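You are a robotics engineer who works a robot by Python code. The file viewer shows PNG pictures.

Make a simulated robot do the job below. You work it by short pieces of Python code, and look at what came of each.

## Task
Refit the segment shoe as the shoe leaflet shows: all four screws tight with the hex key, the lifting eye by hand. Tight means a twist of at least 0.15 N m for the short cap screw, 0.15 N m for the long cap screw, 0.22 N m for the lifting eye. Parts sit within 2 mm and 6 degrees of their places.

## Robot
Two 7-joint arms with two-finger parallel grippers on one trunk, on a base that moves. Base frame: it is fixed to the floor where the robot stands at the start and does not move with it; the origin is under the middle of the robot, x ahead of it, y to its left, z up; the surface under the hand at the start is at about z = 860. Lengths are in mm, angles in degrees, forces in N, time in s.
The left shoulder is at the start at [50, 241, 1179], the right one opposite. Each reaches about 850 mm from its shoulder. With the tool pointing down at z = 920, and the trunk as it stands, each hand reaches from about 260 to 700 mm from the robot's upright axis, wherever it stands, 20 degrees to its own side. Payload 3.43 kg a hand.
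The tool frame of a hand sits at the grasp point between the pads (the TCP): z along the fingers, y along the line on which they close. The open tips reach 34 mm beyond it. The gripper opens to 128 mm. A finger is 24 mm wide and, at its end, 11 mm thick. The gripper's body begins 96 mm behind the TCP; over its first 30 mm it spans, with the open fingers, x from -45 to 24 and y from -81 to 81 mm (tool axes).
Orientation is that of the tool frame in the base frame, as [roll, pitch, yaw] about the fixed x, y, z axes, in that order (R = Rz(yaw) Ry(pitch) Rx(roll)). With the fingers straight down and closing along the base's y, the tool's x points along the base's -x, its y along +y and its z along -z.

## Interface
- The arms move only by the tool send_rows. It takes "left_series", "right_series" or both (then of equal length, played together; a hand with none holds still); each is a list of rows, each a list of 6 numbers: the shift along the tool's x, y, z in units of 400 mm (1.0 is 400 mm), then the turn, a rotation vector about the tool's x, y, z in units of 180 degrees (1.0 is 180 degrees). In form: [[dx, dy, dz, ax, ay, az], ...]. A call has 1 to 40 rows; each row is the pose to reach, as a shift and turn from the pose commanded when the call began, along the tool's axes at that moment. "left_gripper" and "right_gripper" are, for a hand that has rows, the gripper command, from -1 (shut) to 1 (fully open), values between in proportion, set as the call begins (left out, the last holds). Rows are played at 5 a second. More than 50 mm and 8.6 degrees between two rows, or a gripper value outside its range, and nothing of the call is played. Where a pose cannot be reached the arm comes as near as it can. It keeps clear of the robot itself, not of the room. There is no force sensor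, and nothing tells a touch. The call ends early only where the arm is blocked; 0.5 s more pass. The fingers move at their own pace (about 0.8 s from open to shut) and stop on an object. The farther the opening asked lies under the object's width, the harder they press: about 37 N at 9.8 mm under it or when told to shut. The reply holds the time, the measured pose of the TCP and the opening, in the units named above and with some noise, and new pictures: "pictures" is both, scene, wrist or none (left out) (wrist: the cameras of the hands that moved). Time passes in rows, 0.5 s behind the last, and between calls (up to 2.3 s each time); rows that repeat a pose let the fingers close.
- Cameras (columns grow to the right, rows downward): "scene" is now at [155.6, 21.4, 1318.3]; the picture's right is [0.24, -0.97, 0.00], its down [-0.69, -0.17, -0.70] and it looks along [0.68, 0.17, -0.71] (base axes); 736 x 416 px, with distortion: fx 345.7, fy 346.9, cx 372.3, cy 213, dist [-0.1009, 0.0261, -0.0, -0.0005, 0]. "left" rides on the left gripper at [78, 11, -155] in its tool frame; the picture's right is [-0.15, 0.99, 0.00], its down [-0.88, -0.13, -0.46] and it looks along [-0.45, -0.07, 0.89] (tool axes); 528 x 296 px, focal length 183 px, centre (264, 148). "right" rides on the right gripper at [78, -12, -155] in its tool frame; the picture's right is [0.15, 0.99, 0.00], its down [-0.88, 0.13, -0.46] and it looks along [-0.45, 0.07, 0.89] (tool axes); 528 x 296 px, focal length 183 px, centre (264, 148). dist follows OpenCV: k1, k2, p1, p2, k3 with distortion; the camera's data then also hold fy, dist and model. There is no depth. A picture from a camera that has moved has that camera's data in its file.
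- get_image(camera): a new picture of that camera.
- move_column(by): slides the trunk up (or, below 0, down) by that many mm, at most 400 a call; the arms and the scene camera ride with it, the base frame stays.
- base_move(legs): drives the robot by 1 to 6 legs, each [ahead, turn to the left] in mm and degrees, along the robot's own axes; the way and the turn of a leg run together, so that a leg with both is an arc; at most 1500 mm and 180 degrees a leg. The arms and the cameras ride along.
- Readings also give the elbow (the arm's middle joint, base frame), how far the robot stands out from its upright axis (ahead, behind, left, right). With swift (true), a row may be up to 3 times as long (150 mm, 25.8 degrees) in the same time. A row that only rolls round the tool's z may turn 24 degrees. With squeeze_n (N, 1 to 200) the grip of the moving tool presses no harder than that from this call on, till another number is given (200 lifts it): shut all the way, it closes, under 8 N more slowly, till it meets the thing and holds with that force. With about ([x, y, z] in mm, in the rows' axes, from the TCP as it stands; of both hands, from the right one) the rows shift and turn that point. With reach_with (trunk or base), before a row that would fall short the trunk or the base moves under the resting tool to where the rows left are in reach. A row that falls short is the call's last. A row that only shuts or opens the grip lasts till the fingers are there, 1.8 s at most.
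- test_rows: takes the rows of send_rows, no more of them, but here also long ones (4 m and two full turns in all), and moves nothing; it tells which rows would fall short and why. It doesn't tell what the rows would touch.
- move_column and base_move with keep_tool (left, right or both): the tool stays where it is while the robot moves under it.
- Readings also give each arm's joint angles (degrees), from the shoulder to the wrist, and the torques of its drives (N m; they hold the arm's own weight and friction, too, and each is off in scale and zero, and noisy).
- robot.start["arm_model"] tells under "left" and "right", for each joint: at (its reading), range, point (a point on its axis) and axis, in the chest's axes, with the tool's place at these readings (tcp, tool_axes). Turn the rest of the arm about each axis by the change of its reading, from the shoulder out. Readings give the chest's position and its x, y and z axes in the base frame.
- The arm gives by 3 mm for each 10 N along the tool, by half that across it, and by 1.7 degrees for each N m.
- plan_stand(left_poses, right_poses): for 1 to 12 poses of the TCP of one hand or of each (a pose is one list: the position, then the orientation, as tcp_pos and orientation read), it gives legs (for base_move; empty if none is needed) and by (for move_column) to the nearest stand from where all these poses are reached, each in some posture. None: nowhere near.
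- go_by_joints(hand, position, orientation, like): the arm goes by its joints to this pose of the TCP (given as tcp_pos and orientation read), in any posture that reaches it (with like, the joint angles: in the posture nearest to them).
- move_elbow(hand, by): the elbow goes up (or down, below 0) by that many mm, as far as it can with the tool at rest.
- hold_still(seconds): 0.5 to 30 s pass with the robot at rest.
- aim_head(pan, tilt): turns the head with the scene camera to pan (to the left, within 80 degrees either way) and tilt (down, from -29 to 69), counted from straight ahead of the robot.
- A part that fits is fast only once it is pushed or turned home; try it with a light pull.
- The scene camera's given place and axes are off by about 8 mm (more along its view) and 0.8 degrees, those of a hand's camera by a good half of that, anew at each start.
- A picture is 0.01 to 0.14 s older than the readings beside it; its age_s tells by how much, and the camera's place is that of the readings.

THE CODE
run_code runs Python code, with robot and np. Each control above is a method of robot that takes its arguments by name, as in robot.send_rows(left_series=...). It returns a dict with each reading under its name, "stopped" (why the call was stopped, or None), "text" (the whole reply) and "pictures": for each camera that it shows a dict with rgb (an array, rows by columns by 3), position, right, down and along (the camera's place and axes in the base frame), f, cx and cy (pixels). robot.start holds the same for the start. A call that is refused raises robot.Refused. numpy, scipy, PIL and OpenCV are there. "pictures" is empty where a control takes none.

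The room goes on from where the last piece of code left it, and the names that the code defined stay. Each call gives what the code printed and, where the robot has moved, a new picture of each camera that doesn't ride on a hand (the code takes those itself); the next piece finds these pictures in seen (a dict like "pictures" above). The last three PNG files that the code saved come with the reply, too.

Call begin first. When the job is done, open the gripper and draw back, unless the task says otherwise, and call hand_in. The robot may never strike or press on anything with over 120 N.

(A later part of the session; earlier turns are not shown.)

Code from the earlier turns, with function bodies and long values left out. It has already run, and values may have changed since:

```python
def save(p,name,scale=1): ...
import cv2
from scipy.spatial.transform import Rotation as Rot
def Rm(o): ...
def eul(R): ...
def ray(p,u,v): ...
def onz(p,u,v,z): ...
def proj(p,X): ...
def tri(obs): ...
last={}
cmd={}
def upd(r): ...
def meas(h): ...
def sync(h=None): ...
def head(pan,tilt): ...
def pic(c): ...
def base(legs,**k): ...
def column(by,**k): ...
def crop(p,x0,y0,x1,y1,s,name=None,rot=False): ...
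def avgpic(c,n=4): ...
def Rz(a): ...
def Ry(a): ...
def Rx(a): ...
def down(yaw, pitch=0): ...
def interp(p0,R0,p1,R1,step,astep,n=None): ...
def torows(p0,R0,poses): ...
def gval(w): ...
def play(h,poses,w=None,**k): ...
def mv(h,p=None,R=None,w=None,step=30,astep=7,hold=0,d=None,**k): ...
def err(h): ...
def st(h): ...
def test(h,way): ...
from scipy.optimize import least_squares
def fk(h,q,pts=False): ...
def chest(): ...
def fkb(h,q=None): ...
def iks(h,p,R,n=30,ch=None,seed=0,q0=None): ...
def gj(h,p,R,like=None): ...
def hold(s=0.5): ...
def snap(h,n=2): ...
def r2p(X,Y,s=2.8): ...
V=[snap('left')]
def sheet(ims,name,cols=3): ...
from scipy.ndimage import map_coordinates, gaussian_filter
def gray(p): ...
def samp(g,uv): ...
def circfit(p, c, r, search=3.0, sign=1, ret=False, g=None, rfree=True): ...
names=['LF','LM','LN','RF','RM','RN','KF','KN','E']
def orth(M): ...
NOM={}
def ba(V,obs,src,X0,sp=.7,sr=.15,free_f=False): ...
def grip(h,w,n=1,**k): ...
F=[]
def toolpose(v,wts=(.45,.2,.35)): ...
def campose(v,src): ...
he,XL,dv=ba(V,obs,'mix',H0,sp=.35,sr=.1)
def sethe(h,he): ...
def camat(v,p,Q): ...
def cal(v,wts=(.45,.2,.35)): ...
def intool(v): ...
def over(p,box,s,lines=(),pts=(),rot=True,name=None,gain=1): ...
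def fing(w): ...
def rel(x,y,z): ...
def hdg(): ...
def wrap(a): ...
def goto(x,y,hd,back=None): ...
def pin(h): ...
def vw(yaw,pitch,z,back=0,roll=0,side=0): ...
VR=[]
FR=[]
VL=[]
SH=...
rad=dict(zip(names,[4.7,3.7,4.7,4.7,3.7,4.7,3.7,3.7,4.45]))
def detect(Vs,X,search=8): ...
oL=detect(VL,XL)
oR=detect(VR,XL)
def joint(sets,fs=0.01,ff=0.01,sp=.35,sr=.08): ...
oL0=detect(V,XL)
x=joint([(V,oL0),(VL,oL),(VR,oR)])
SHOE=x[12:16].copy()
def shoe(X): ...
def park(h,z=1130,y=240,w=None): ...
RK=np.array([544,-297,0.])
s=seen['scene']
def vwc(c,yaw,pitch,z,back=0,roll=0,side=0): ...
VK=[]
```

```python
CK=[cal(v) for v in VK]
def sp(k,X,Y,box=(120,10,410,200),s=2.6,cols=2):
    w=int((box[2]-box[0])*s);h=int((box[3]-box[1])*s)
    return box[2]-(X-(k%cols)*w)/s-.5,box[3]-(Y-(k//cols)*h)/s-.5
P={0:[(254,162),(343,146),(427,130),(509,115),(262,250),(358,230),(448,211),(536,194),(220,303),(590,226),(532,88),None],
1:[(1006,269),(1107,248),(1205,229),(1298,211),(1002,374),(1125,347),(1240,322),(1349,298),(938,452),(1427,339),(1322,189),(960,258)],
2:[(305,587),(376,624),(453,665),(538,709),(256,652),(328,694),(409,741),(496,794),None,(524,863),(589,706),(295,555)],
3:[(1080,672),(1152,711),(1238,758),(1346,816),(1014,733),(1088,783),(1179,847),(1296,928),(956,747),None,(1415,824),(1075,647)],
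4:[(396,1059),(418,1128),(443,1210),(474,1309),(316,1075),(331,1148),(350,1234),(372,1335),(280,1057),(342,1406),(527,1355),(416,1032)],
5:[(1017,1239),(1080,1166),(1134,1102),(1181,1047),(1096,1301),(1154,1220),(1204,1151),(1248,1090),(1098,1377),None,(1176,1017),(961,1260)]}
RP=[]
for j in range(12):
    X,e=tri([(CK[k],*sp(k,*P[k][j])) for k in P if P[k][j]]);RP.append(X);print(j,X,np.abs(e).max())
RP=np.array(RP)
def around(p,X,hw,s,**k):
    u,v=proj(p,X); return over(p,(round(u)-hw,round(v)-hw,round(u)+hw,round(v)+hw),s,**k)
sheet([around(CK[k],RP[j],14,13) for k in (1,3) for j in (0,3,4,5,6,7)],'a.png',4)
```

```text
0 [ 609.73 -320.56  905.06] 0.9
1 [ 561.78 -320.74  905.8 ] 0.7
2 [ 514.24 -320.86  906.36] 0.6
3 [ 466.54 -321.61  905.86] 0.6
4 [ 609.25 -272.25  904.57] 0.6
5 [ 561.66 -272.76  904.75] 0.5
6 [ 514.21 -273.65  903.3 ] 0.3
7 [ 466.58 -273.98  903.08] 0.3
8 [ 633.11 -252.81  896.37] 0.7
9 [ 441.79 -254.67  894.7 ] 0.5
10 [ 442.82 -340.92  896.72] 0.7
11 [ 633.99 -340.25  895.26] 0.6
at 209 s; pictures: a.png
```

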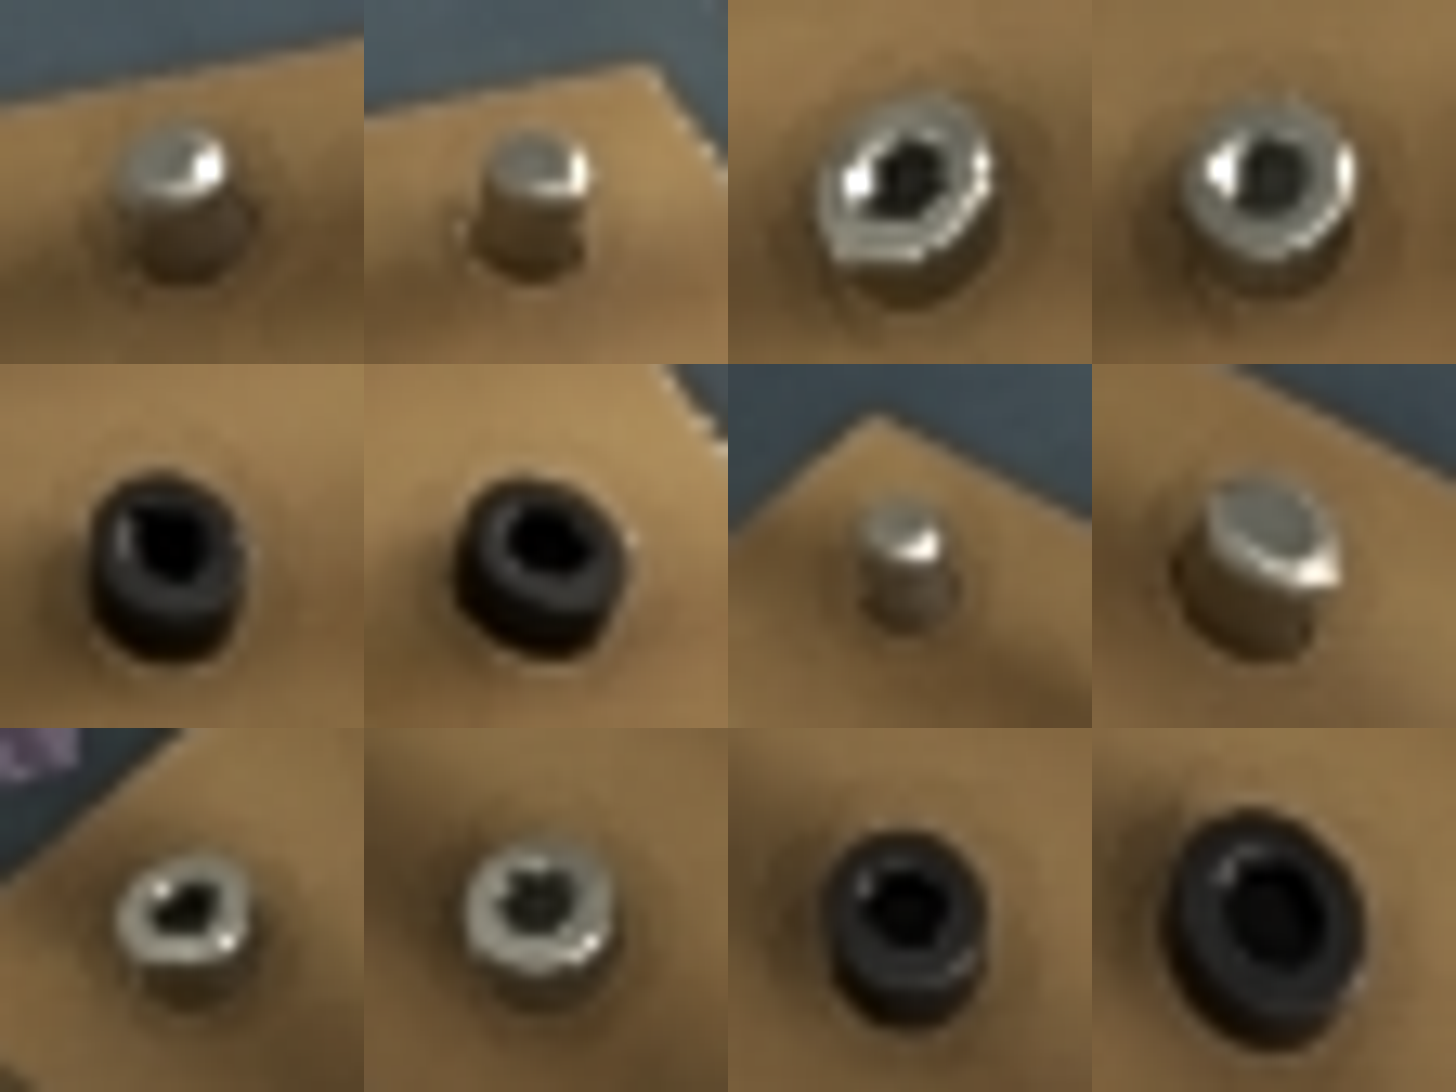

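```python
from scipy.ndimage import spline_filter
def prep(p):
    if '_sp' not in p: p['_sp']=[spline_filter(np.asarray(p['rgb'],float)[...,i],3) for i in range(3)]
    return p['_sp']
def seg(a,b,step=3,t0=.04,t1=.96):
    a=np.array(a,float);b=np.array(b,float);n=step if isinstance(step,int) and step>=5 else None
    t=np.linspace(t0,t1,n or 12)[:,None];return a+(b-a)*t,np.tile((b-a)/np.linalg.norm(b-a),(len(t),1))
def arc(c,r,a0=0,a1=360,n=24,R=np.eye(3)):
    t=np.radians(np.linspace(a0,a1,n,endpoint=(a1-a0)<360))
    return np.array(c)+r*np.stack([np.cos(t),np.sin(t),0*t],1)@R.T,np.stack([-np.sin(t),np.cos(t),0*t],1)@R.T
def cat(cs): return np.concatenate([c[0] for c in cs]),np.concatenate([c[1] for c in cs])
def fingermask(p,m=2):
    # True where the own hand covers the picture
    if 'hand' not in p: return np.zeros(np.asarray(p['rgb']).shape[:2],bool)
    c=intool(p);M=np.zeros((296,528),np.uint8);w=p['open']/2
    for s in(1,-1):
        for (z0,z1,t) in((0,34,11),(-96,9,21)):
            P=[[x,s*y,z] for x in(-12.5,12.5) for y in(w,w+t) for z in(z0,z1)]
            cv2.fillConvexPoly(M,cv2.convexHull(proj(c,P).round().astype(np.int32)),1)
    a,b=(np.array([396.,190]),np.array([115.,221])) if p['hand']=='left' else (np.array([400.,223]),np.array([110.,194]))
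    yy,xx=np.mgrid[:296,:528];M[yy>a[1]+(xx-a[0])*(b[1]-a[1])/(b[0]-a[0])]=1
    return cv2.dilate(M,np.ones((2*m+1,2*m+1),np.uint8))>0
def findedges(p,X,T,win=2.5,wts=None,mask=True,chan=None):
    uv=np.atleast_2d(proj(p,X));t=np.atleast_2d(proj(p,X+T*.1))-uv;t/=np.linalg.norm(t,axis=1)[:,None]+1e-12
    n=np.stack([-t[:,1],t[:,0]],1);s=np.arange(-win-1,win+1.01,.125)
    q=uv[:,None]+s[None,:,None]*n[:,None]
    I=np.stack([map_coordinates(c,[q[...,1],q[...,0]],order=3,prefilter=False,mode='nearest') for c in prep(p)],-1)
    if chan is not None: I=chan(I)[...,None]
    G=np.linalg.norm(np.gradient(I,.125,axis=1),axis=2)
    Gw=G*np.exp(-.5*(s/win/1.0)**2)*(np.abs(s)<=win);k=Gw.argmax(1);pk=G[np.arange(len(k)),k]
    w=np.clip(G-.5*pk[:,None],0,None)*(np.abs(s[None]-s[k][:,None])<=1.0)+1e-12;off=(w*s).sum(1)/w.sum(1)
    Hh,Ww=p['rgb'].shape[:2];ok=(uv[:,0]>3)&(uv[:,0]<Ww-4)&(uv[:,1]>3)&(uv[:,1]<Hh-4)&(np.abs(s[k])<win-.01)
    if mask:
        if '_m' not in p: p['_m']=fingermask(p)
        ok&=~p['_m'][np.clip(uv[:,1].round().astype(int),0,Hh-1),np.clip(uv[:,0].round().astype(int),0,Ww-1)]
    return uv+off[:,None]*n,n,pk*ok
def shifted(p,d):
    o=dict(p);dR=Rot.from_rotvec(np.radians(d[3:])).as_matrix();tp=p['tp']
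    o.update(position=tp+d[:3]+dR@(p['position']-tp),right=dR@p['right'],down=dR@p['down'],along=dR@p['along'],tp=tp+d[:3],tR=dR@p['tR']);return o
def efit(cams,model,x0,sig,wins=(4,2.5,1.5),sp=None,sr=.08,thr=8,mask=True,chan=None,verbose=True,spx=.25):
    # model(x,cam)->(points,tangents); sig: prior widths (0 = fixed); sp: let each camera pose move
    x0=np.array(x0,float);sig=np.array(sig,float);fr=sig>0;nv=len(cams);nx=fr.sum()
    for c in cams:
        prep(c)
        if mask and '_m' not in c: c['_m']=fingermask(c)
    y=np.r_[x0[fr],np.zeros(6*nv if sp else 0)]
    def un(y):
        x=x0.copy();x[fr]=y[:nx];return x,([shifted(c,y[nx+6*i:nx+6*i+6]) for i,c in enumerate(cams)] if sp else cams)
    for win in wins:
        x,cs=un(y);E=[findedges(c,*model(x,c),win=win,mask=mask,chan=chan) for c in cs]
        def f(y):
            x,cs=un(y);r=[]
            for c,(q,n,pk) in zip(cs,E):
                r.append(((np.atleast_2d(proj(c,model(x,c)[0]))-q)*n).sum(1)[pk>thr]/spx)
            r=np.concatenate(r);r=np.sign(r)*np.sqrt(2*np.log1p(r*r/2)) if win<3 else np.sign(r)*np.sqrt(2*(np.sqrt(1+r*r)-1))
            return np.r_[r,(y[:nx]-x0[fr])/sig[fr],(y[nx:].reshape(-1,6)/([sp]*3+[sr]*3)).ravel() if sp else []]
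        R=least_squares(f,y,x_scale=1.0,diff_step=None);y=R.x
    x,cs=un(y);N=sum((e[2]>thr).sum() for e in E);sd=np.zeros(len(x));sd[fr]=np.sqrt(np.diag(np.linalg.pinv(R.jac.T@R.jac)))[:nx]
    if verbose: print('fit',x,'sd',sd[fr],'n',N,'rms px %.2f'%(np.sqrt(np.mean(R.fun[:N]**2))*spx))
    return x,cs
def place(x,P): return np.array(P,float)@Rz(x[3]).T+x[:3]
def rect(x,L,W,z=0,n=20,sides=(0,1,2,3),c=(0,0)):
    P=place(x,[[c[0]+L/2,c[1]+W/2,z],[c[0]-L/2,c[1]+W/2,z],[c[0]-L/2,c[1]-W/2,z],[c[0]+L/2,c[1]-W/2,z]])
    return cat([seg(P[i],P[(i+1)%4],n) for i in sides])
rackm=lambda x,c:rect(x,x[4],x[5],n=25)
RACK,CK2=efit(CK,rackm,[538,-297,896,.5,191.5,86.5],[9,9,9,9,9,9],sp=.35)
for a,b in zip(CK,CK2): print(b['tp']-a['tp'])
def cyl(c,zt,zb,r,cam,ch=0,n=8):
    d=cam['position'][:2]-np.array(c[:2]);a=np.degrees(np.arctan2(d[1],d[0]));cs=[]
    for s in(90,-90):
        o=np.array(c[:2])+r*np.array([np.cos(np.radians(a+s)),np.sin(np.radians(a+s))]);cs.append(seg([*o,zt-ch],[*o,zb],5))
    cs.append(arc([c[0],c[1],zt-ch],r,a+95,a+265,n));cs.append(arc([c[0],c[1],zb],r,a-85,a+85,n));return cat(cs)
PT=[]
for j in range(8):
    x,_=efit(CK2,lambda x,c:cyl(x,x[2],x[3],x[4],c),[*RP[j],RACK[2],4 if j<4 else 5.5],[2,2,2,2,2],wins=(2,1.5,1.2));PT.append(x)
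    print('   in rack',Rz(-RACK[3])@(x[:3]-RACK[:3]))
sheet([around(CK2[k],RP[j],14,13,pts=[cyl(PT[j],*PT[j][2:],CK2[k])[0]]) for k in (1,3) for j in (0,3,4,5,6,7)],'a.png',4)
```

```text
fit [ 537.82 -297.41  895.33    0.43  192.04   87.97] sd [0.16 0.23 0.51 0.04 0.41 0.19] n 545 rms px 0.11
[ 0.04 -0.04 -0.  ]
[-0.13  0.37  0.4 ]
[-0.09 -0.42 -0.09]
[-0.33  0.27  0.23]
[ 0.25  0.49 -0.24]
[ 0.26 -0.66 -0.29]
fit [ 610.12 -320.78  905.42  893.89    4.94] sd [0.07 0.09 0.24 0.22 0.06] n 151 rms px 0.30
   in rack [ 72.12 -23.9   10.09]
fit [ 561.94 -320.88  905.95  894.47    4.85] sd [0.06 0.09 0.24 0.24 0.06] n 156 rms px 0.30
   in rack [ 23.94 -23.64  10.62]
fit [ 514.15 -321.1   906.25  894.27    4.76] sd [0.05 0.09 0.23 0.24 0.05] n 156 rms px 0.30
   in rack [-23.84 -23.51  10.92]
fit [ 466.23 -321.79  904.89  894.56    5.  ] sd [0.05 0.08 0.24 0.22 0.05] n 147 rms px 0.29
   in rack [-71.76 -23.85   9.56]
fit [ 609.02 -271.19  901.91  895.65    4.85] sd [0.07 0.07 0.28 0.28 0.05] n 154 rms px 0.38
   in rack [71.4  25.69  6.58]
fit [ 561.11 -271.47  903.56  895.11    4.51] sd [0.06 0.07 0.3  0.29 0.05] n 156 rms px 0.38
   in rack [23.48 25.76  8.23]
fit [ 513.9  -273.59  902.57  895.58    6.37] sd [0.04 0.05 0.2  0.23 0.04] n 156 rms px 0.16
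   in rack [-23.74  24.     7.24]
fit [ 465.96 -273.9   902.55  895.93    6.39] sd [0.04 0.05 0.19 0.2  0.03] n 156 rms px 0.15
   in rack [-71.68  24.04   7.22]
at 209 s; pictures: a.png
```

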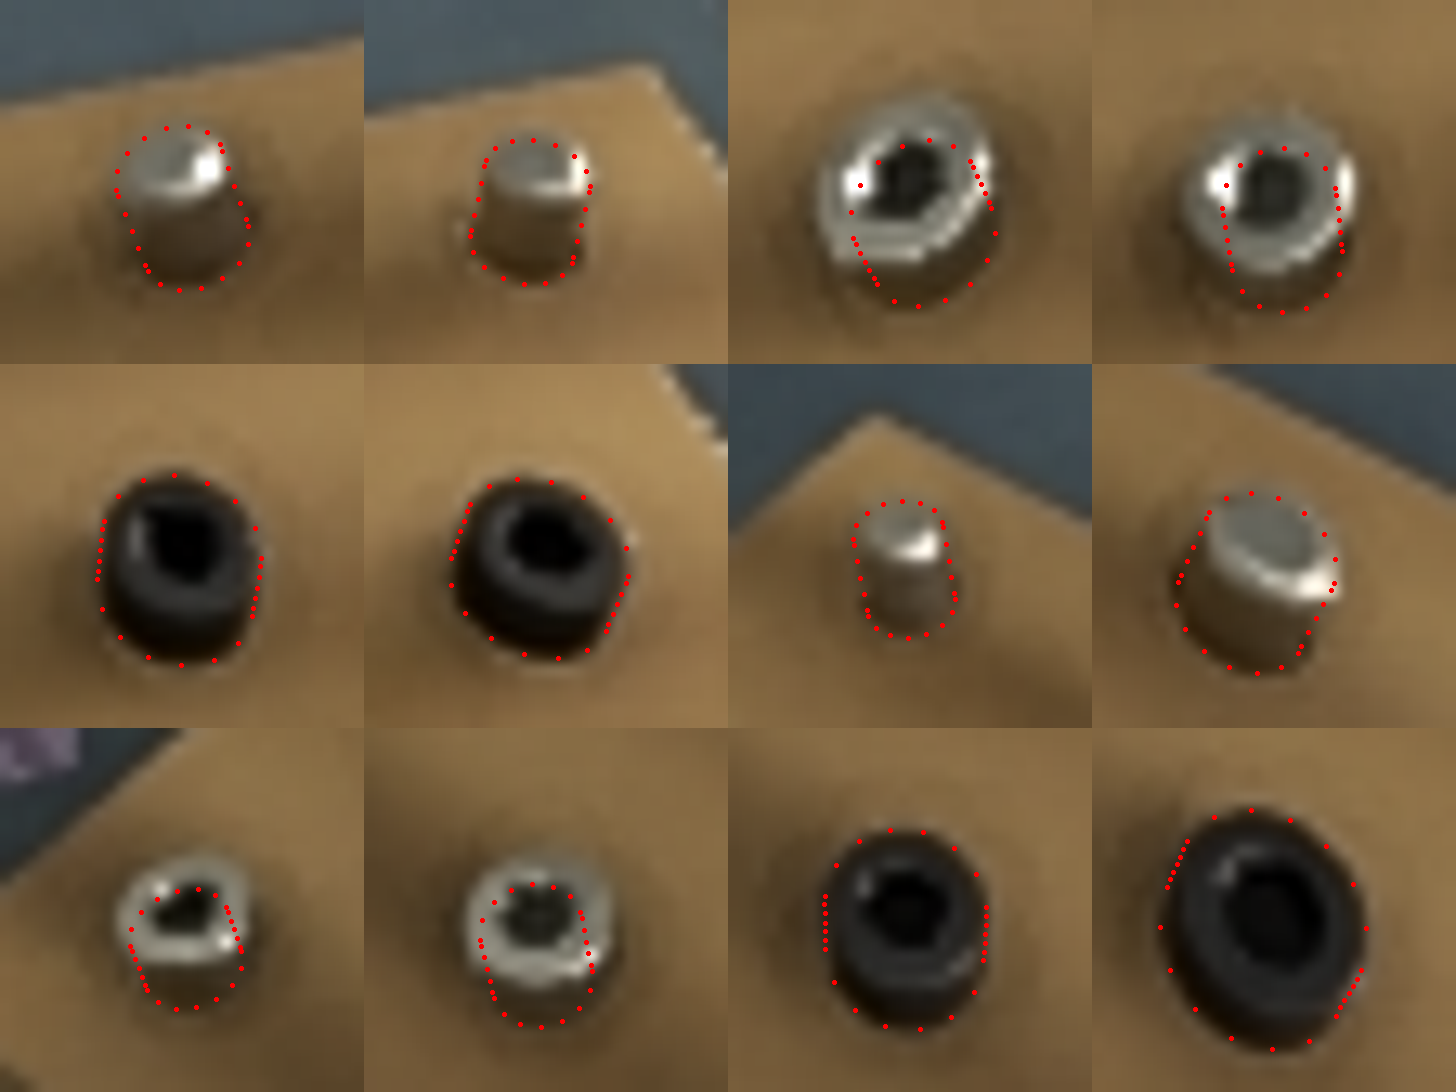

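```python
RACK[2]=895.6; RACK[4:6]=192,88
def slot(j): return place(RACK,[[72,24,-24,-72][j%4],-24 if j<4 else 24,0])
def locm(v,model,sp=1.0,sr=.1,wins=(3,2,1.5),verbose=False,**k):
    c=cal(v); _,cs=efit([c],lambda x,c:model(c),[0.],[1.],sp=sp,sr=sr,wins=wins,verbose=verbose,**k); return cs[0]
def locrack(v):
    return locm(v,lambda c:cat([rackm(RACK,c)]+[cyl(slot(j),RACK[2]+7.2,RACK[2],6.39,c) for j in BLACK]))
BLACK=[6,7]
def rv(R): return np.degrees(Rot.from_matrix(R).as_rotvec())
def servo(h,p,R,loc,tol=.2,it=4,off=(0,0,0),zc=True,rc=True,quiet=False):
    # brings the tool point off (tool axes) to p, as seen by loc
    off=np.array(off,float);p=np.array(p,float)
    for i in range(it+1):
        hold(.5);v=snap(h);c=loc(v);e=p-(c['tp']+c['tR']@off);er=rv(R@c['tR'].T)
        if not quiet: print('  servo e',e,'rot',er,'true-cmd',c['tp']-cmd[h][0])
        if not zc: e[2]=0
        if (np.hypot(*e[:2])<tol and abs(e[2])<max(.4,tol) and (not rc or np.abs(er).max()<.25)) or i==it: return c
        assert np.linalg.norm(e)<8
        Rn_=Rot.from_rotvec(np.radians(er)).as_matrix()@cmd[h][1] if rc and np.abs(er).max()>.12 else cmd[h][1]
        mv(h,cmd[h][0]+e+cmd[h][1]@off-Rn_@off,Rn_,hold=1)
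Rp=down(-93)
t=slot(3)
mv('left',t+[0,0,80],Rp,w=30); mv('left',t+[0,0,55])
c=servo('left',t+[0,0,55],Rp,locrack,tol=.4)
mv('left',d=[0,0,-19.5],step=8)
c=servo('left',t+[0,0,35.5],Rp,locrack)
st('left')
sheet([over(c,(150,40,400,200),5,pts=[rackm(RACK,c)[0]]),around(c,t+[0,0,5],30,13,pts=[cyl(t,t[2]+10,t[2],5,c)[0]])],'a.png',1)
```

```text
servo e [ 0.3   0.12 -1.13] rot [-0.02  0.23 -0.15] true-cmd [-0.3  -0.12  1.13]
  servo e [0.24 0.19 0.18] rot [-0.04  0.17 -0.13] true-cmd [-0.54 -0.31  0.95]
  servo e [0.26 0.13 0.61] rot [-0.04  0.16 -0.13] true-cmd [-0.56 -0.25  0.52]
  servo e [-0.02  0.17  0.75] rot [-0.06 -0.26  0.33] true-cmd [-0.54 -0.42 -0.23]
  servo e [ 0.3   0.13 -0.35] rot [ 0.02  0.2  -0.14] true-cmd [-0.84 -0.54  0.12]
  servo e [-1.13  0.13 -0.24] rot [-0.01 -0.27 -0.13] true-cmd [ 0.28 -0.67  0.36]
  servo e [ 0.43  0.16 -0.31] rot [-0.    0.23  0.36] true-cmd [-0.15 -0.83  0.67]
left pos [ 465.7 -321.9  931.4] ori [179.9, -0.1, 86.7] open 29.9 err [-0.01 -0.63  0.66  0.2  -0.17 -0.07] q [66.6, 76.7, -70.5, 108.7, 84.0, -88.6, 31.4] t 217.8
at 218 s; pictures: scene, a.png
```

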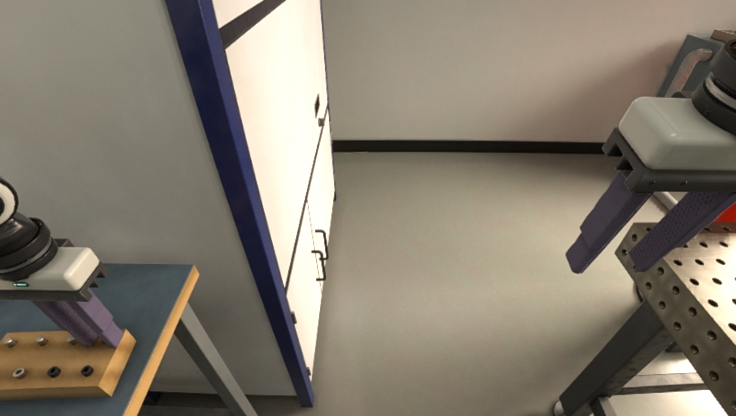

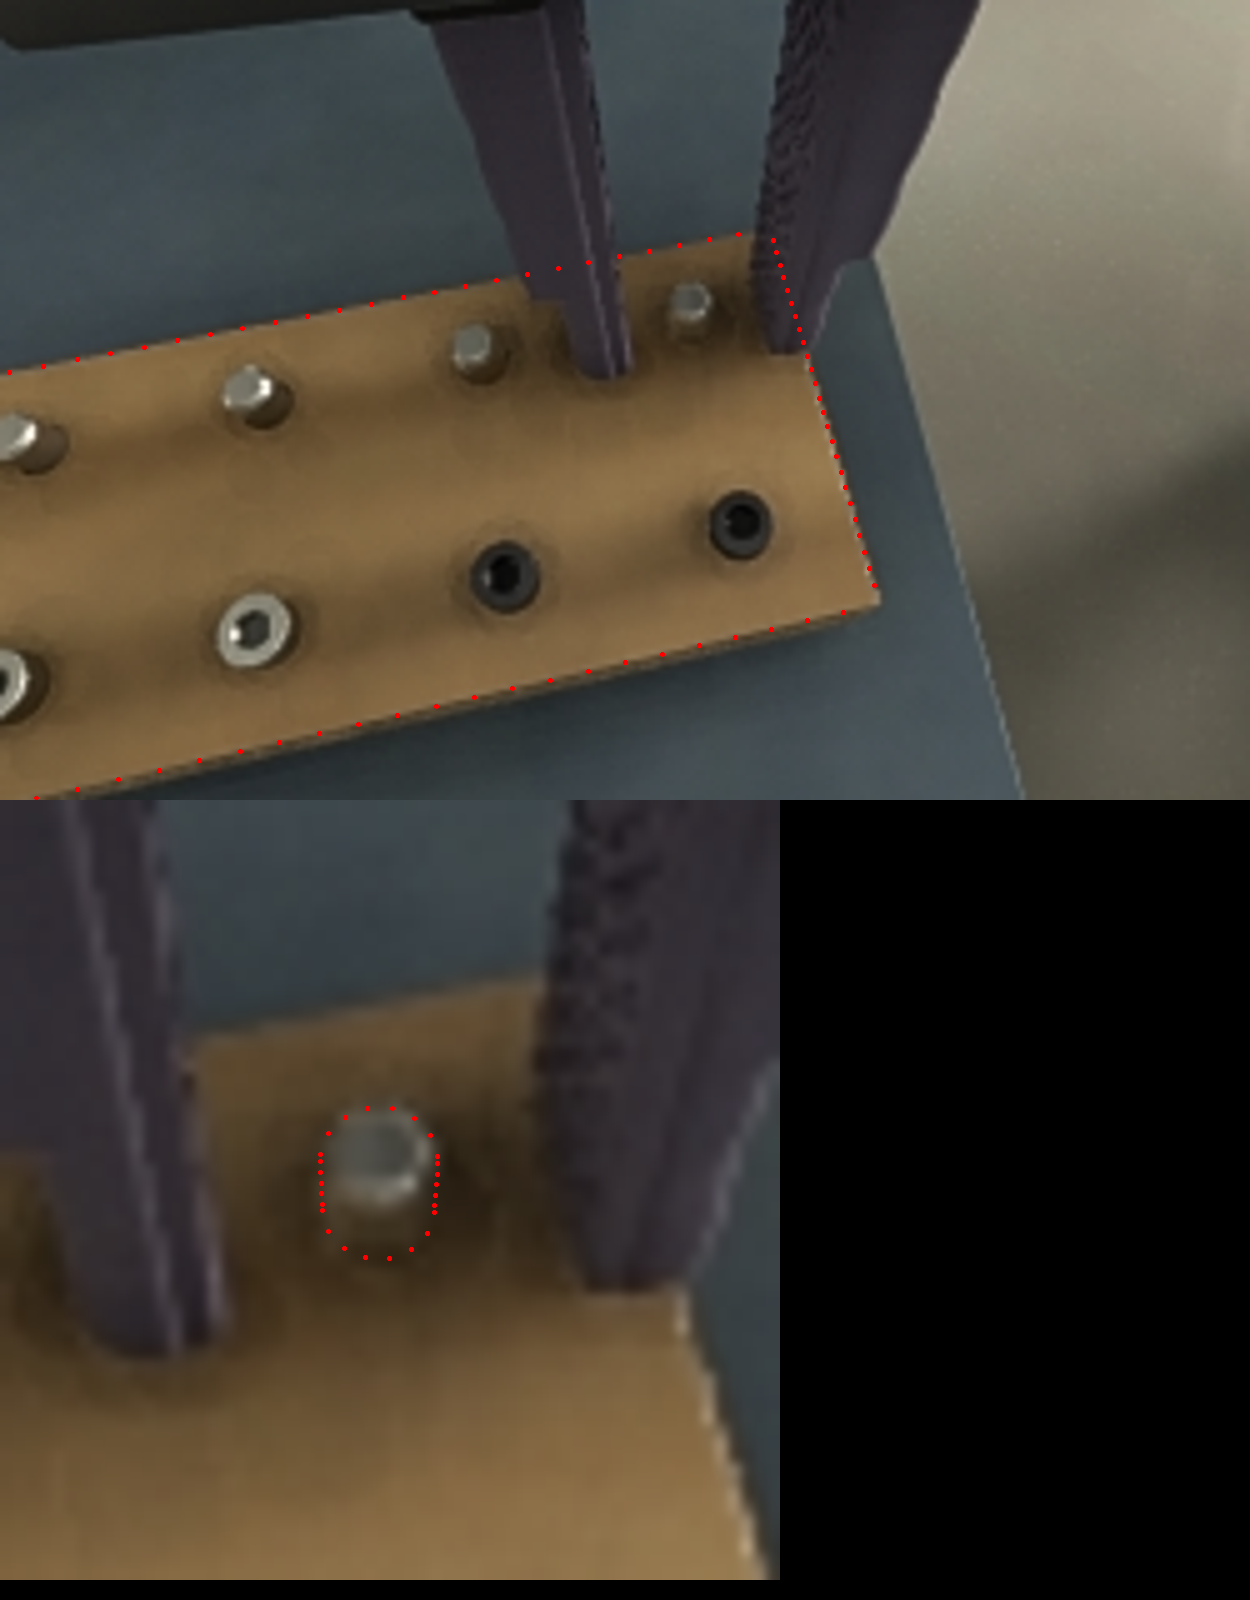

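```python
print(grip('left',0,squeeze_n=30)); hold(.5); c0=locrack(snap('left')); st('left')
print('dowel base in tool',c0['tR'].T@(t-c0['tp']))
cs=[c0]
for dz in (8,10,12,15):
    mv('left',d=[0,0,dz],step=4); hold(.5); c=locrack(snap('left')); cs.append(c); print(c['tp'],c['tp']-cmd['left'][0],last['left_opening'])
sheet([around(intool(c),[0,0,45],22,11,gain=1.6) for c in cs],'a.png',3)
```

```text
8.7
left pos [ 465.7 -321.9  931.3] ori [179.9, -0.1, 86.7] open 8.7 err [-0.01 -0.63  0.56  0.2  -0.17 -0.07] q [66.6, 76.7, -70.5, 108.7, 84.0, -88.6, 31.4] t 220.0
dowel base in tool [ 0.18  0.25 35.7 ]
[ 465.71 -321.78  938.58] [-0.   -0.51 -0.16] 8.7
[ 465.72 -321.6   949.03] [ 0.01 -0.32  0.29] 8.7
[ 465.71 -321.66  961.72] [-0.   -0.38  0.98] 8.7
[ 465.74 -321.61  976.68] [ 0.03 -0.34  0.94] 8.7
at 226 s; pictures: scene, a.png
```

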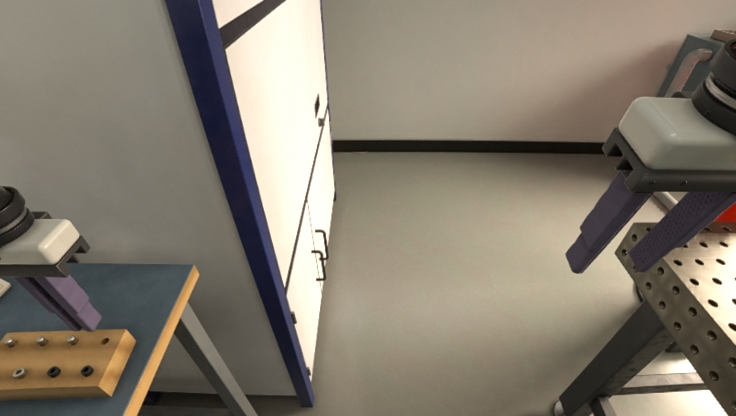

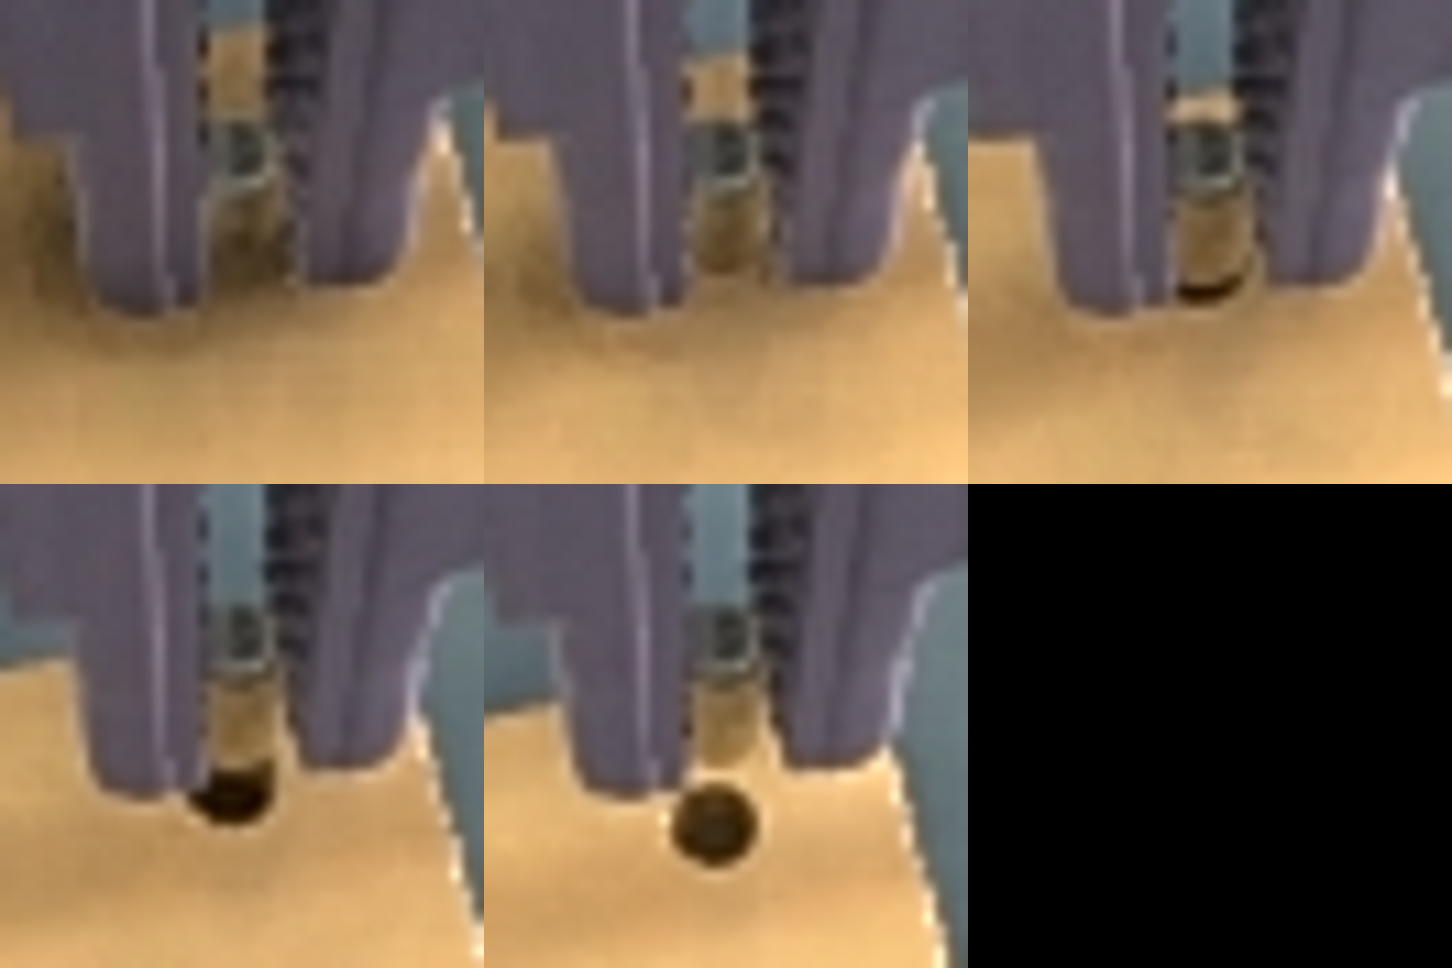

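```python
def toolcyl(x0,y0,zt,zb,r):
    return [np.r_[arc([x0,y0,zt],r,0,360,24)[0],arc([x0,y0,zt],r,0,1,1)[0]],arc([x0,y0,zb],r,-90,90,13)[0]]
ct=intool(cs[-1])
ims=[around(ct,[0,0,45],16,16,gain=1.6,lines=toolcyl(.18,0,24.7+1,24.7+L-1,5)) for L in (22,24,28)]
sheet(ims,'a.png',3)
mv('left',d=[0,0,90]); park('left')
goto(110,815,-3.4,back=1)
pin('left')
```

```text
legs [[0.0, 2.4], [-710.3, 0.0], [0.0, 88.1]]
base [107.3, 819.1, -2.5] t 236.7
left pos [ 497.6 1044.6 1128. ] ori [-180.0, 9.8, 177.7] open 8.7 err [-0.4  1.  -0.9  0.   0.  -0.1] q [100.1, 58.6, -71.5, 123.7, 100.9, -105.4, 66.7] t 237.5
at 237 s; pictures: scene, a.png
```

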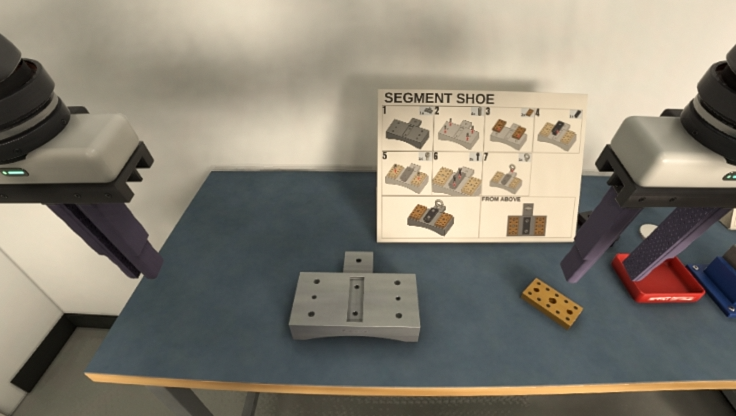

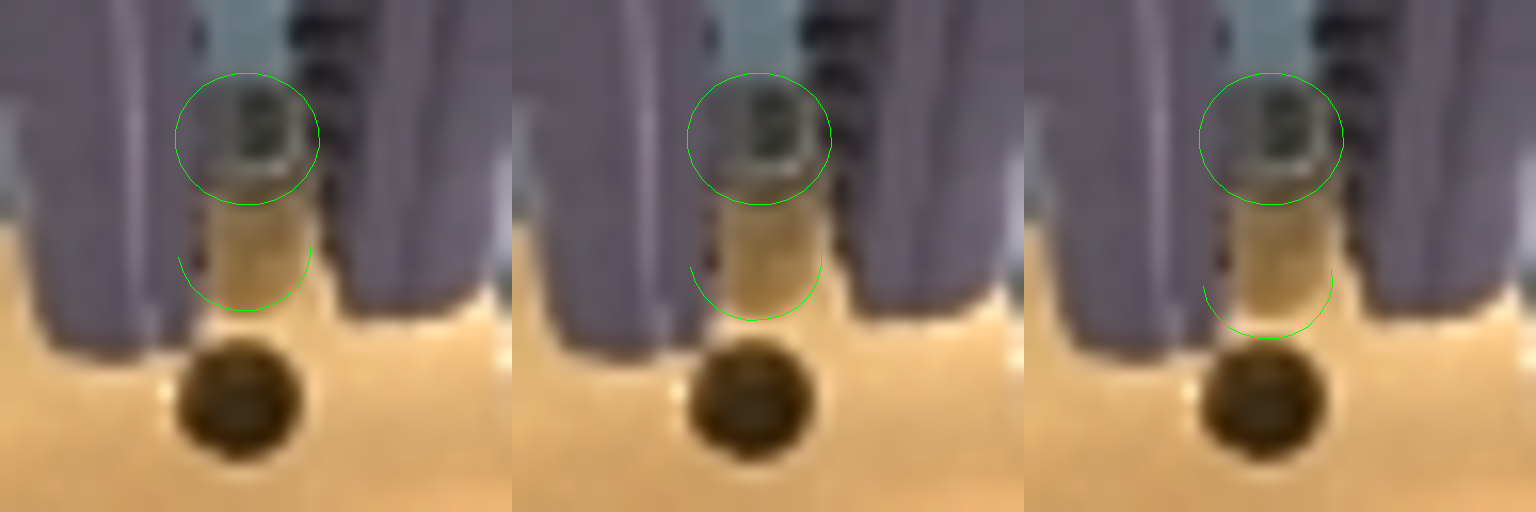

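```python
def holesm(ns,n=14): return cat([arc(shoe(SH[k]),rad[k],n=n) for k in ns])
CL=[locm(v,lambda c:holesm(names),wins=(2,1.5)) for v in VL[:13]]
print(np.std([a['tp']-toolpose(b)[0] for a,b in zip(CL,VL)],0))
x,_=efit(CL,lambda x,c:rect(np.r_[SHOE[:2],SHOE[2]+x[4],SHOE[3]],x[0],x[1],c=x[2:4]),[96,186,0,0,0],[9,9,2,2,2]);SHX=x
x,_=efit(CL,lambda x,c:rect(np.r_[SHOE[:2],SHOE[2]+x[4],SHOE[3]],x[0],x[1],c=x[2:4],n=10),[86,20,0,0,0],[9,9,2,2,0],wins=(2,1.5));PKX=x
x,_=efit(CL,lambda x,c:rect(np.r_[SHOE[:2],SHOE[2]+x[4],SHOE[3]],x[0],x[1],c=x[2:4],n=10,sides=(0,2,3)),[50,46,90,0,-10],[0,9,9,2,2]);LGX=x
for k in names:
    x,_=efit(CL,lambda x,c:arc(shoe(np.array(SH[k])+x[:3]),x[3]),[0,0,0,rad[k]],[1,1,1,1],wins=(1.5,),verbose=False);print(k,x)
def outl(c):
    return cat([rect(SHOE,SHX[0],SHX[1],n=24),rect(SHOE,50,LGX[1],-10,n=8,sides=(0,2,3),c=(LGX[2],0))])
over(CL[3],(130,0,410,170),5.5,pts=[outl(0)[0],rect(SHOE,PKX[0],PKX[1])[0],holesm(names)[0]],name='a.png')
```

```text
[0.38 0.26 0.33]
fit [104.03 199.73   0.06   0.1    0.05] sd [0.04 0.05 0.02 0.02 0.05] n 923 rms px 0.18
fit [88.06 24.74 -0.29  0.02  0.  ] sd [0.06 0.05 0.03 0.02] n 518 rms px 0.21
fit [50.   52.1  87.    0.06 -9.69] sd [0.06 0.08 0.03 0.09] n 358 rms px 0.14
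LF [ 0.03 -0.06  0.07  4.94]
LM [ 0.03 -0.11  0.12  3.9 ]
LN [ 0.06 -0.09  0.12  5.  ]
RF [-0.07  0.15  0.15  4.97]
RM [0.04 0.1  0.09 3.88]
RN [0.04 0.1  0.04 5.02]
KF [-0.07  0.03  0.17  3.85]
KN [0.07 0.01 0.24 3.99]
E [-0.06  0.06  0.14  4.71]
at 237 s; pictures: a.png
```

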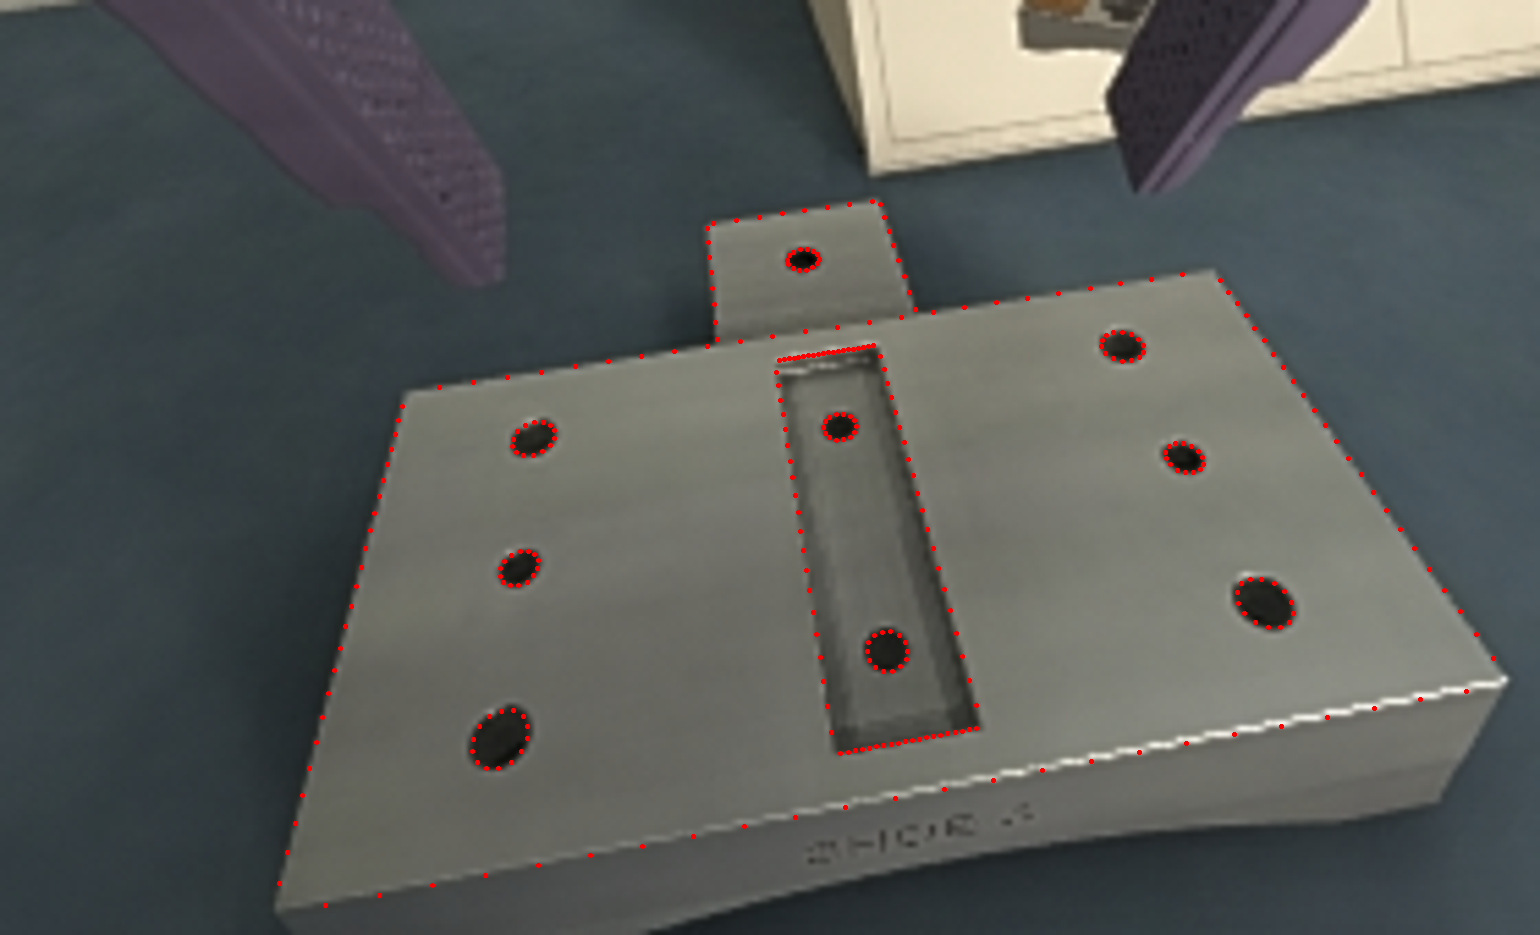

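```python
erad=dict(zip(names,[4.97,3.89,5.0,4.97,3.89,5.0,3.9,3.95,4.71]))
OPEN=list(names)
def holesm(ns,n=16): return cat([arc(shoe(SH[k]),erad[k],n=n) for k in ns])
def locshoe(v): return locm(v,lambda c:cat([outl(c)]+([holesm(OPEN)] if OPEN else [])))
def servo(h,p,R,loc,tol=.2,it=5,off=(0,0,0),zc=True,rc=False,quiet=False,gain=.9):
    off=np.array(off,float);p=np.array(p,float)
    for i in range(it+1):
        hold(.5);v=snap(h);c=loc(v);e=p-(c['tp']+c['tR']@off);er=rv(R@c['tR'].T)
        if not quiet: print('  servo e',e,'rot',er,'true-cmd',c['tp']-cmd[h][0])
        if not zc or abs(e[2])<.5: e[2]=0
        if (np.hypot(*e[:2])<tol and abs(e[2])<max(.6,tol)) or i==it: return c
        assert np.linalg.norm(e)<8
        Rn_=Rot.from_rotvec(np.radians(er)).as_matrix()@cmd[h][1] if rc and i==0 and np.abs(er).max()>.3 else cmd[h][1]
        mv(h,cmd[h][0]+gain*e+cmd[h][1]@off-Rn_@off,Rn_,hold=1)
def probe(h,dz,loc,off,ref,d=(0,0,0),step=1.5):
    mv(h,d=np.array([0,0,dz])+d,step=step);hold(.5);c=loc(snap(h))
    print('  tip-ref',c['tp']+c['tR']@np.array(off)-ref,'true-cmd',c['tp']-cmd[h][0],'meas-cmd',err(h)[:3],'rot',rv(c['tR']@cmd[h][1].T),'open',last[h+'_opening'],'tq',last[h+'_joint torques'][:4]);return c
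Rs=down(SHOE[3]); off=np.array([.2,0,48.7]); tgt=shoe(SH['RF']); OPEN.remove('RF')
mv('left',tgt+[0,0,130],Rs); mv('left',tgt+[0,0,62])
c=servo('left',tgt+[0,0,13],Rs,locshoe,off=off,tol=.5,rc=True)
mv('left',d=[0,0,-10],step=4)
c=servo('left',tgt+[0,0,3],Rs,locshoe,off=off,tol=.15)
st('left')
sheet([over(c,(160,20,430,190),5,pts=[outl(0)[0],holesm(OPEN)[0]]),around(c,tgt,24,14,gain=1.5,pts=[arc(tgt,5)[0]])],'a.png',1)
```

```text
servo e [-0.81 -0.54 -0.76] rot [0.02 0.16 0.05] true-cmd [0.87 0.55 0.46]
  servo e [ 0.15  0.43 -0.71] rot [-0.01  0.12  0.02] true-cmd [0.67 0.03 1.1 ]
  servo e [0.25 0.51 0.39] rot [0.   0.12 0.06] true-cmd [ 0.44 -0.42  0.64]
  servo e [-0.83 -0.53  0.42] rot [0.01 0.13 0.04] true-cmd [1.28 0.17 0.61]
  servo e [0.25 0.51 0.52] rot [0.01 0.14 0.04] true-cmd [ 0.94 -0.4   0.51]
  servo e [ 0.17 -0.62  0.65] rot [0.   0.12 0.03] true-cmd [ 0.81  0.27 -0.09]
  servo e [ 0.34 -0.59 -0.33] rot [-0.02  0.14  0.03] true-cmd [0.62 0.22 0.88]
  servo e [-0.35 -0.01  0.15] rot [-0.    0.13  0.05] true-cmd [1.02 0.19 0.41]
  servo e [-0.51 -0.13  0.09] rot [-0.02  0.16  0.02] true-cmd [1.47 0.3  0.47]
  servo e [ 0.45 -0.28  0.36] rot [-0.03  0.15  0.02] true-cmd [0.98 0.57 0.2 ]
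  servo e [ 0.51 -0.14  0.3 ] rot [-0.03  0.16  0.05] true-cmd [0.51 0.67 0.26]
  servo e [-0.37  1.03  0.22] rot [-0.02  0.15  0.05] true-cmd [ 0.93 -0.37  0.34]
left pos [627.3 757.2 955.2] ori [-180.0, 0.3, 176.5] open 8.7 err [-0.18  1.36  0.19 -0.02 -0.3  -0.14] q [84.6, -2.4, -87.5, 58.5, 83.7, -89.3, 59.8] t 253.8
at 254 s; pictures: scene, a.png
```

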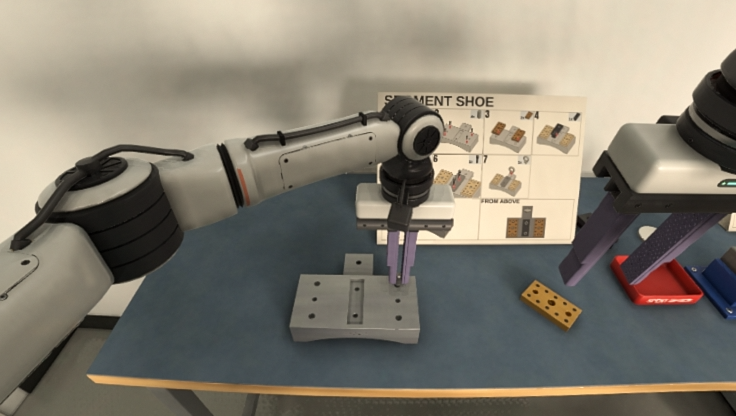

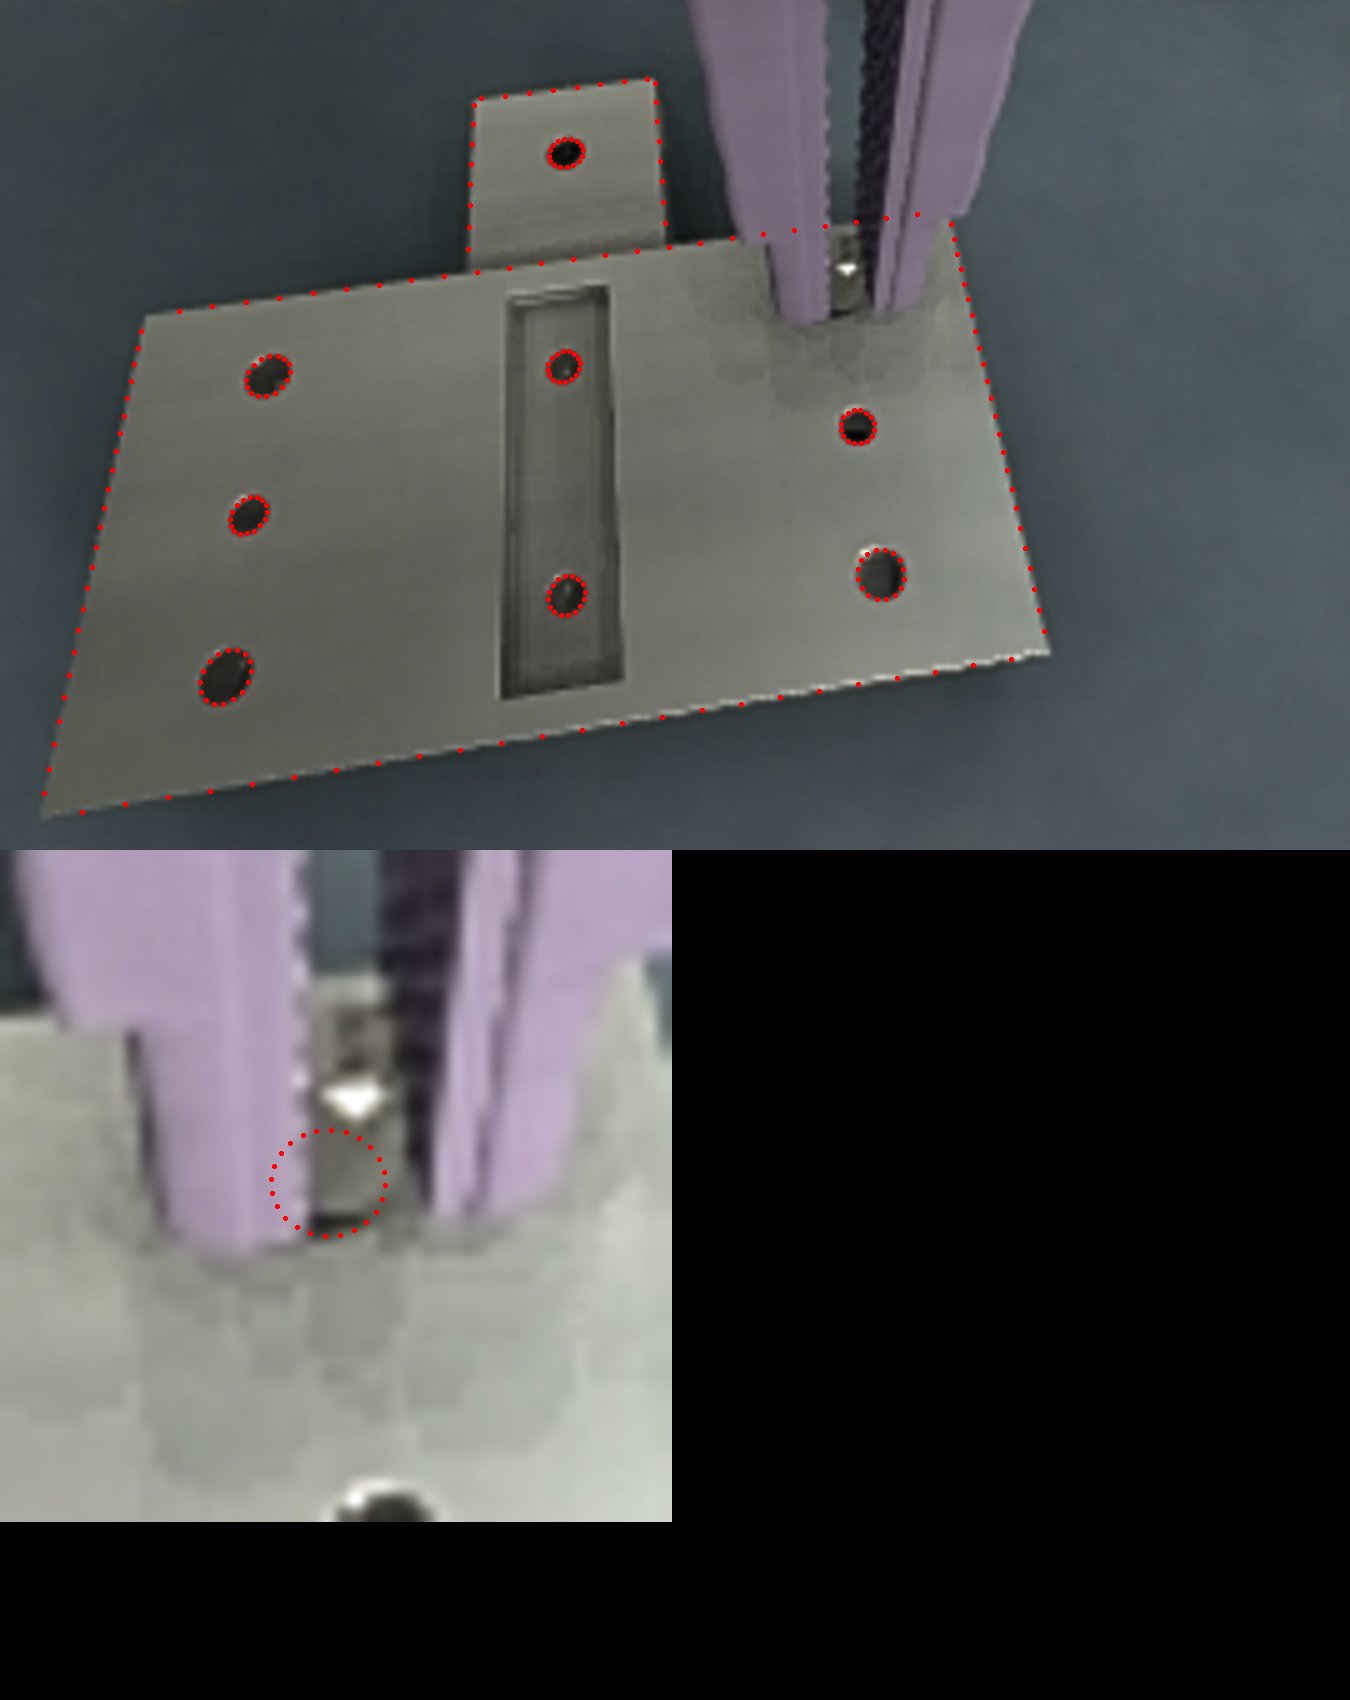

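```python
mv('left',d=[-.15,.45,-1.3],hold=1)
c=servo('left',tgt+[0,0,1.5],Rs,locshoe,off=off,tol=.45,gain=.45,zc=False)
ims=[around(c,tgt,20,9,gain=1.3)]
for i in range(4):
    c=probe('left',-1.5,locshoe,off,tgt); ims.append(around(c,tgt,20,9,gain=1.3))
    if (c['tp']-cmd['left'][0])[2]>3: break
sheet(ims,'a.png',3)
```

```text
servo e [-0.48 -0.13 -0.15] rot [-0.01  0.11  0.02] true-cmd [1.23 0.36 0.51]
  servo e [-0.42  0.06 -0.18] rot [-0.04  0.12  0.04] true-cmd [1.38 0.2  0.54]
  tip-ref [-0.33 -0.21  0.1 ] true-cmd [0.64 0.07 0.46] meas-cmd [0.09 0.57 0.29] rot [ 0.02 -0.1  -0.01] open 8.7 tq [14.8, -0.87, 4.52, 1.11]
  tip-ref [ 0.01 -0.04 -2.29] true-cmd [ 0.86  0.2  -0.44] meas-cmd [ 0.19 -0.13 -0.61] rot [ 0.06 -0.24 -0.02] open 8.7 tq [14.48, -1.21, 4.67, 1.26]
  tip-ref [-0.04 -0.05 -3.22] true-cmd [1.21 0.19 0.14] meas-cmd [ 1.09 -0.43  0.09] rot [ 0.07  0.23 -0.05] open 8.7 tq [14.48, -0.53, 4.59, 1.4]
  tip-ref [-0.04 -0.03 -5.13] true-cmd [ 1.12  0.25 -0.27] meas-cmd [ 0.79 -0.03 -0.21] rot [ 0.02  0.12 -0.  ] open 8.7 tq [13.54, -0.76, 4.27, 1.81]
at 260 s; pictures: scene, a.png
```

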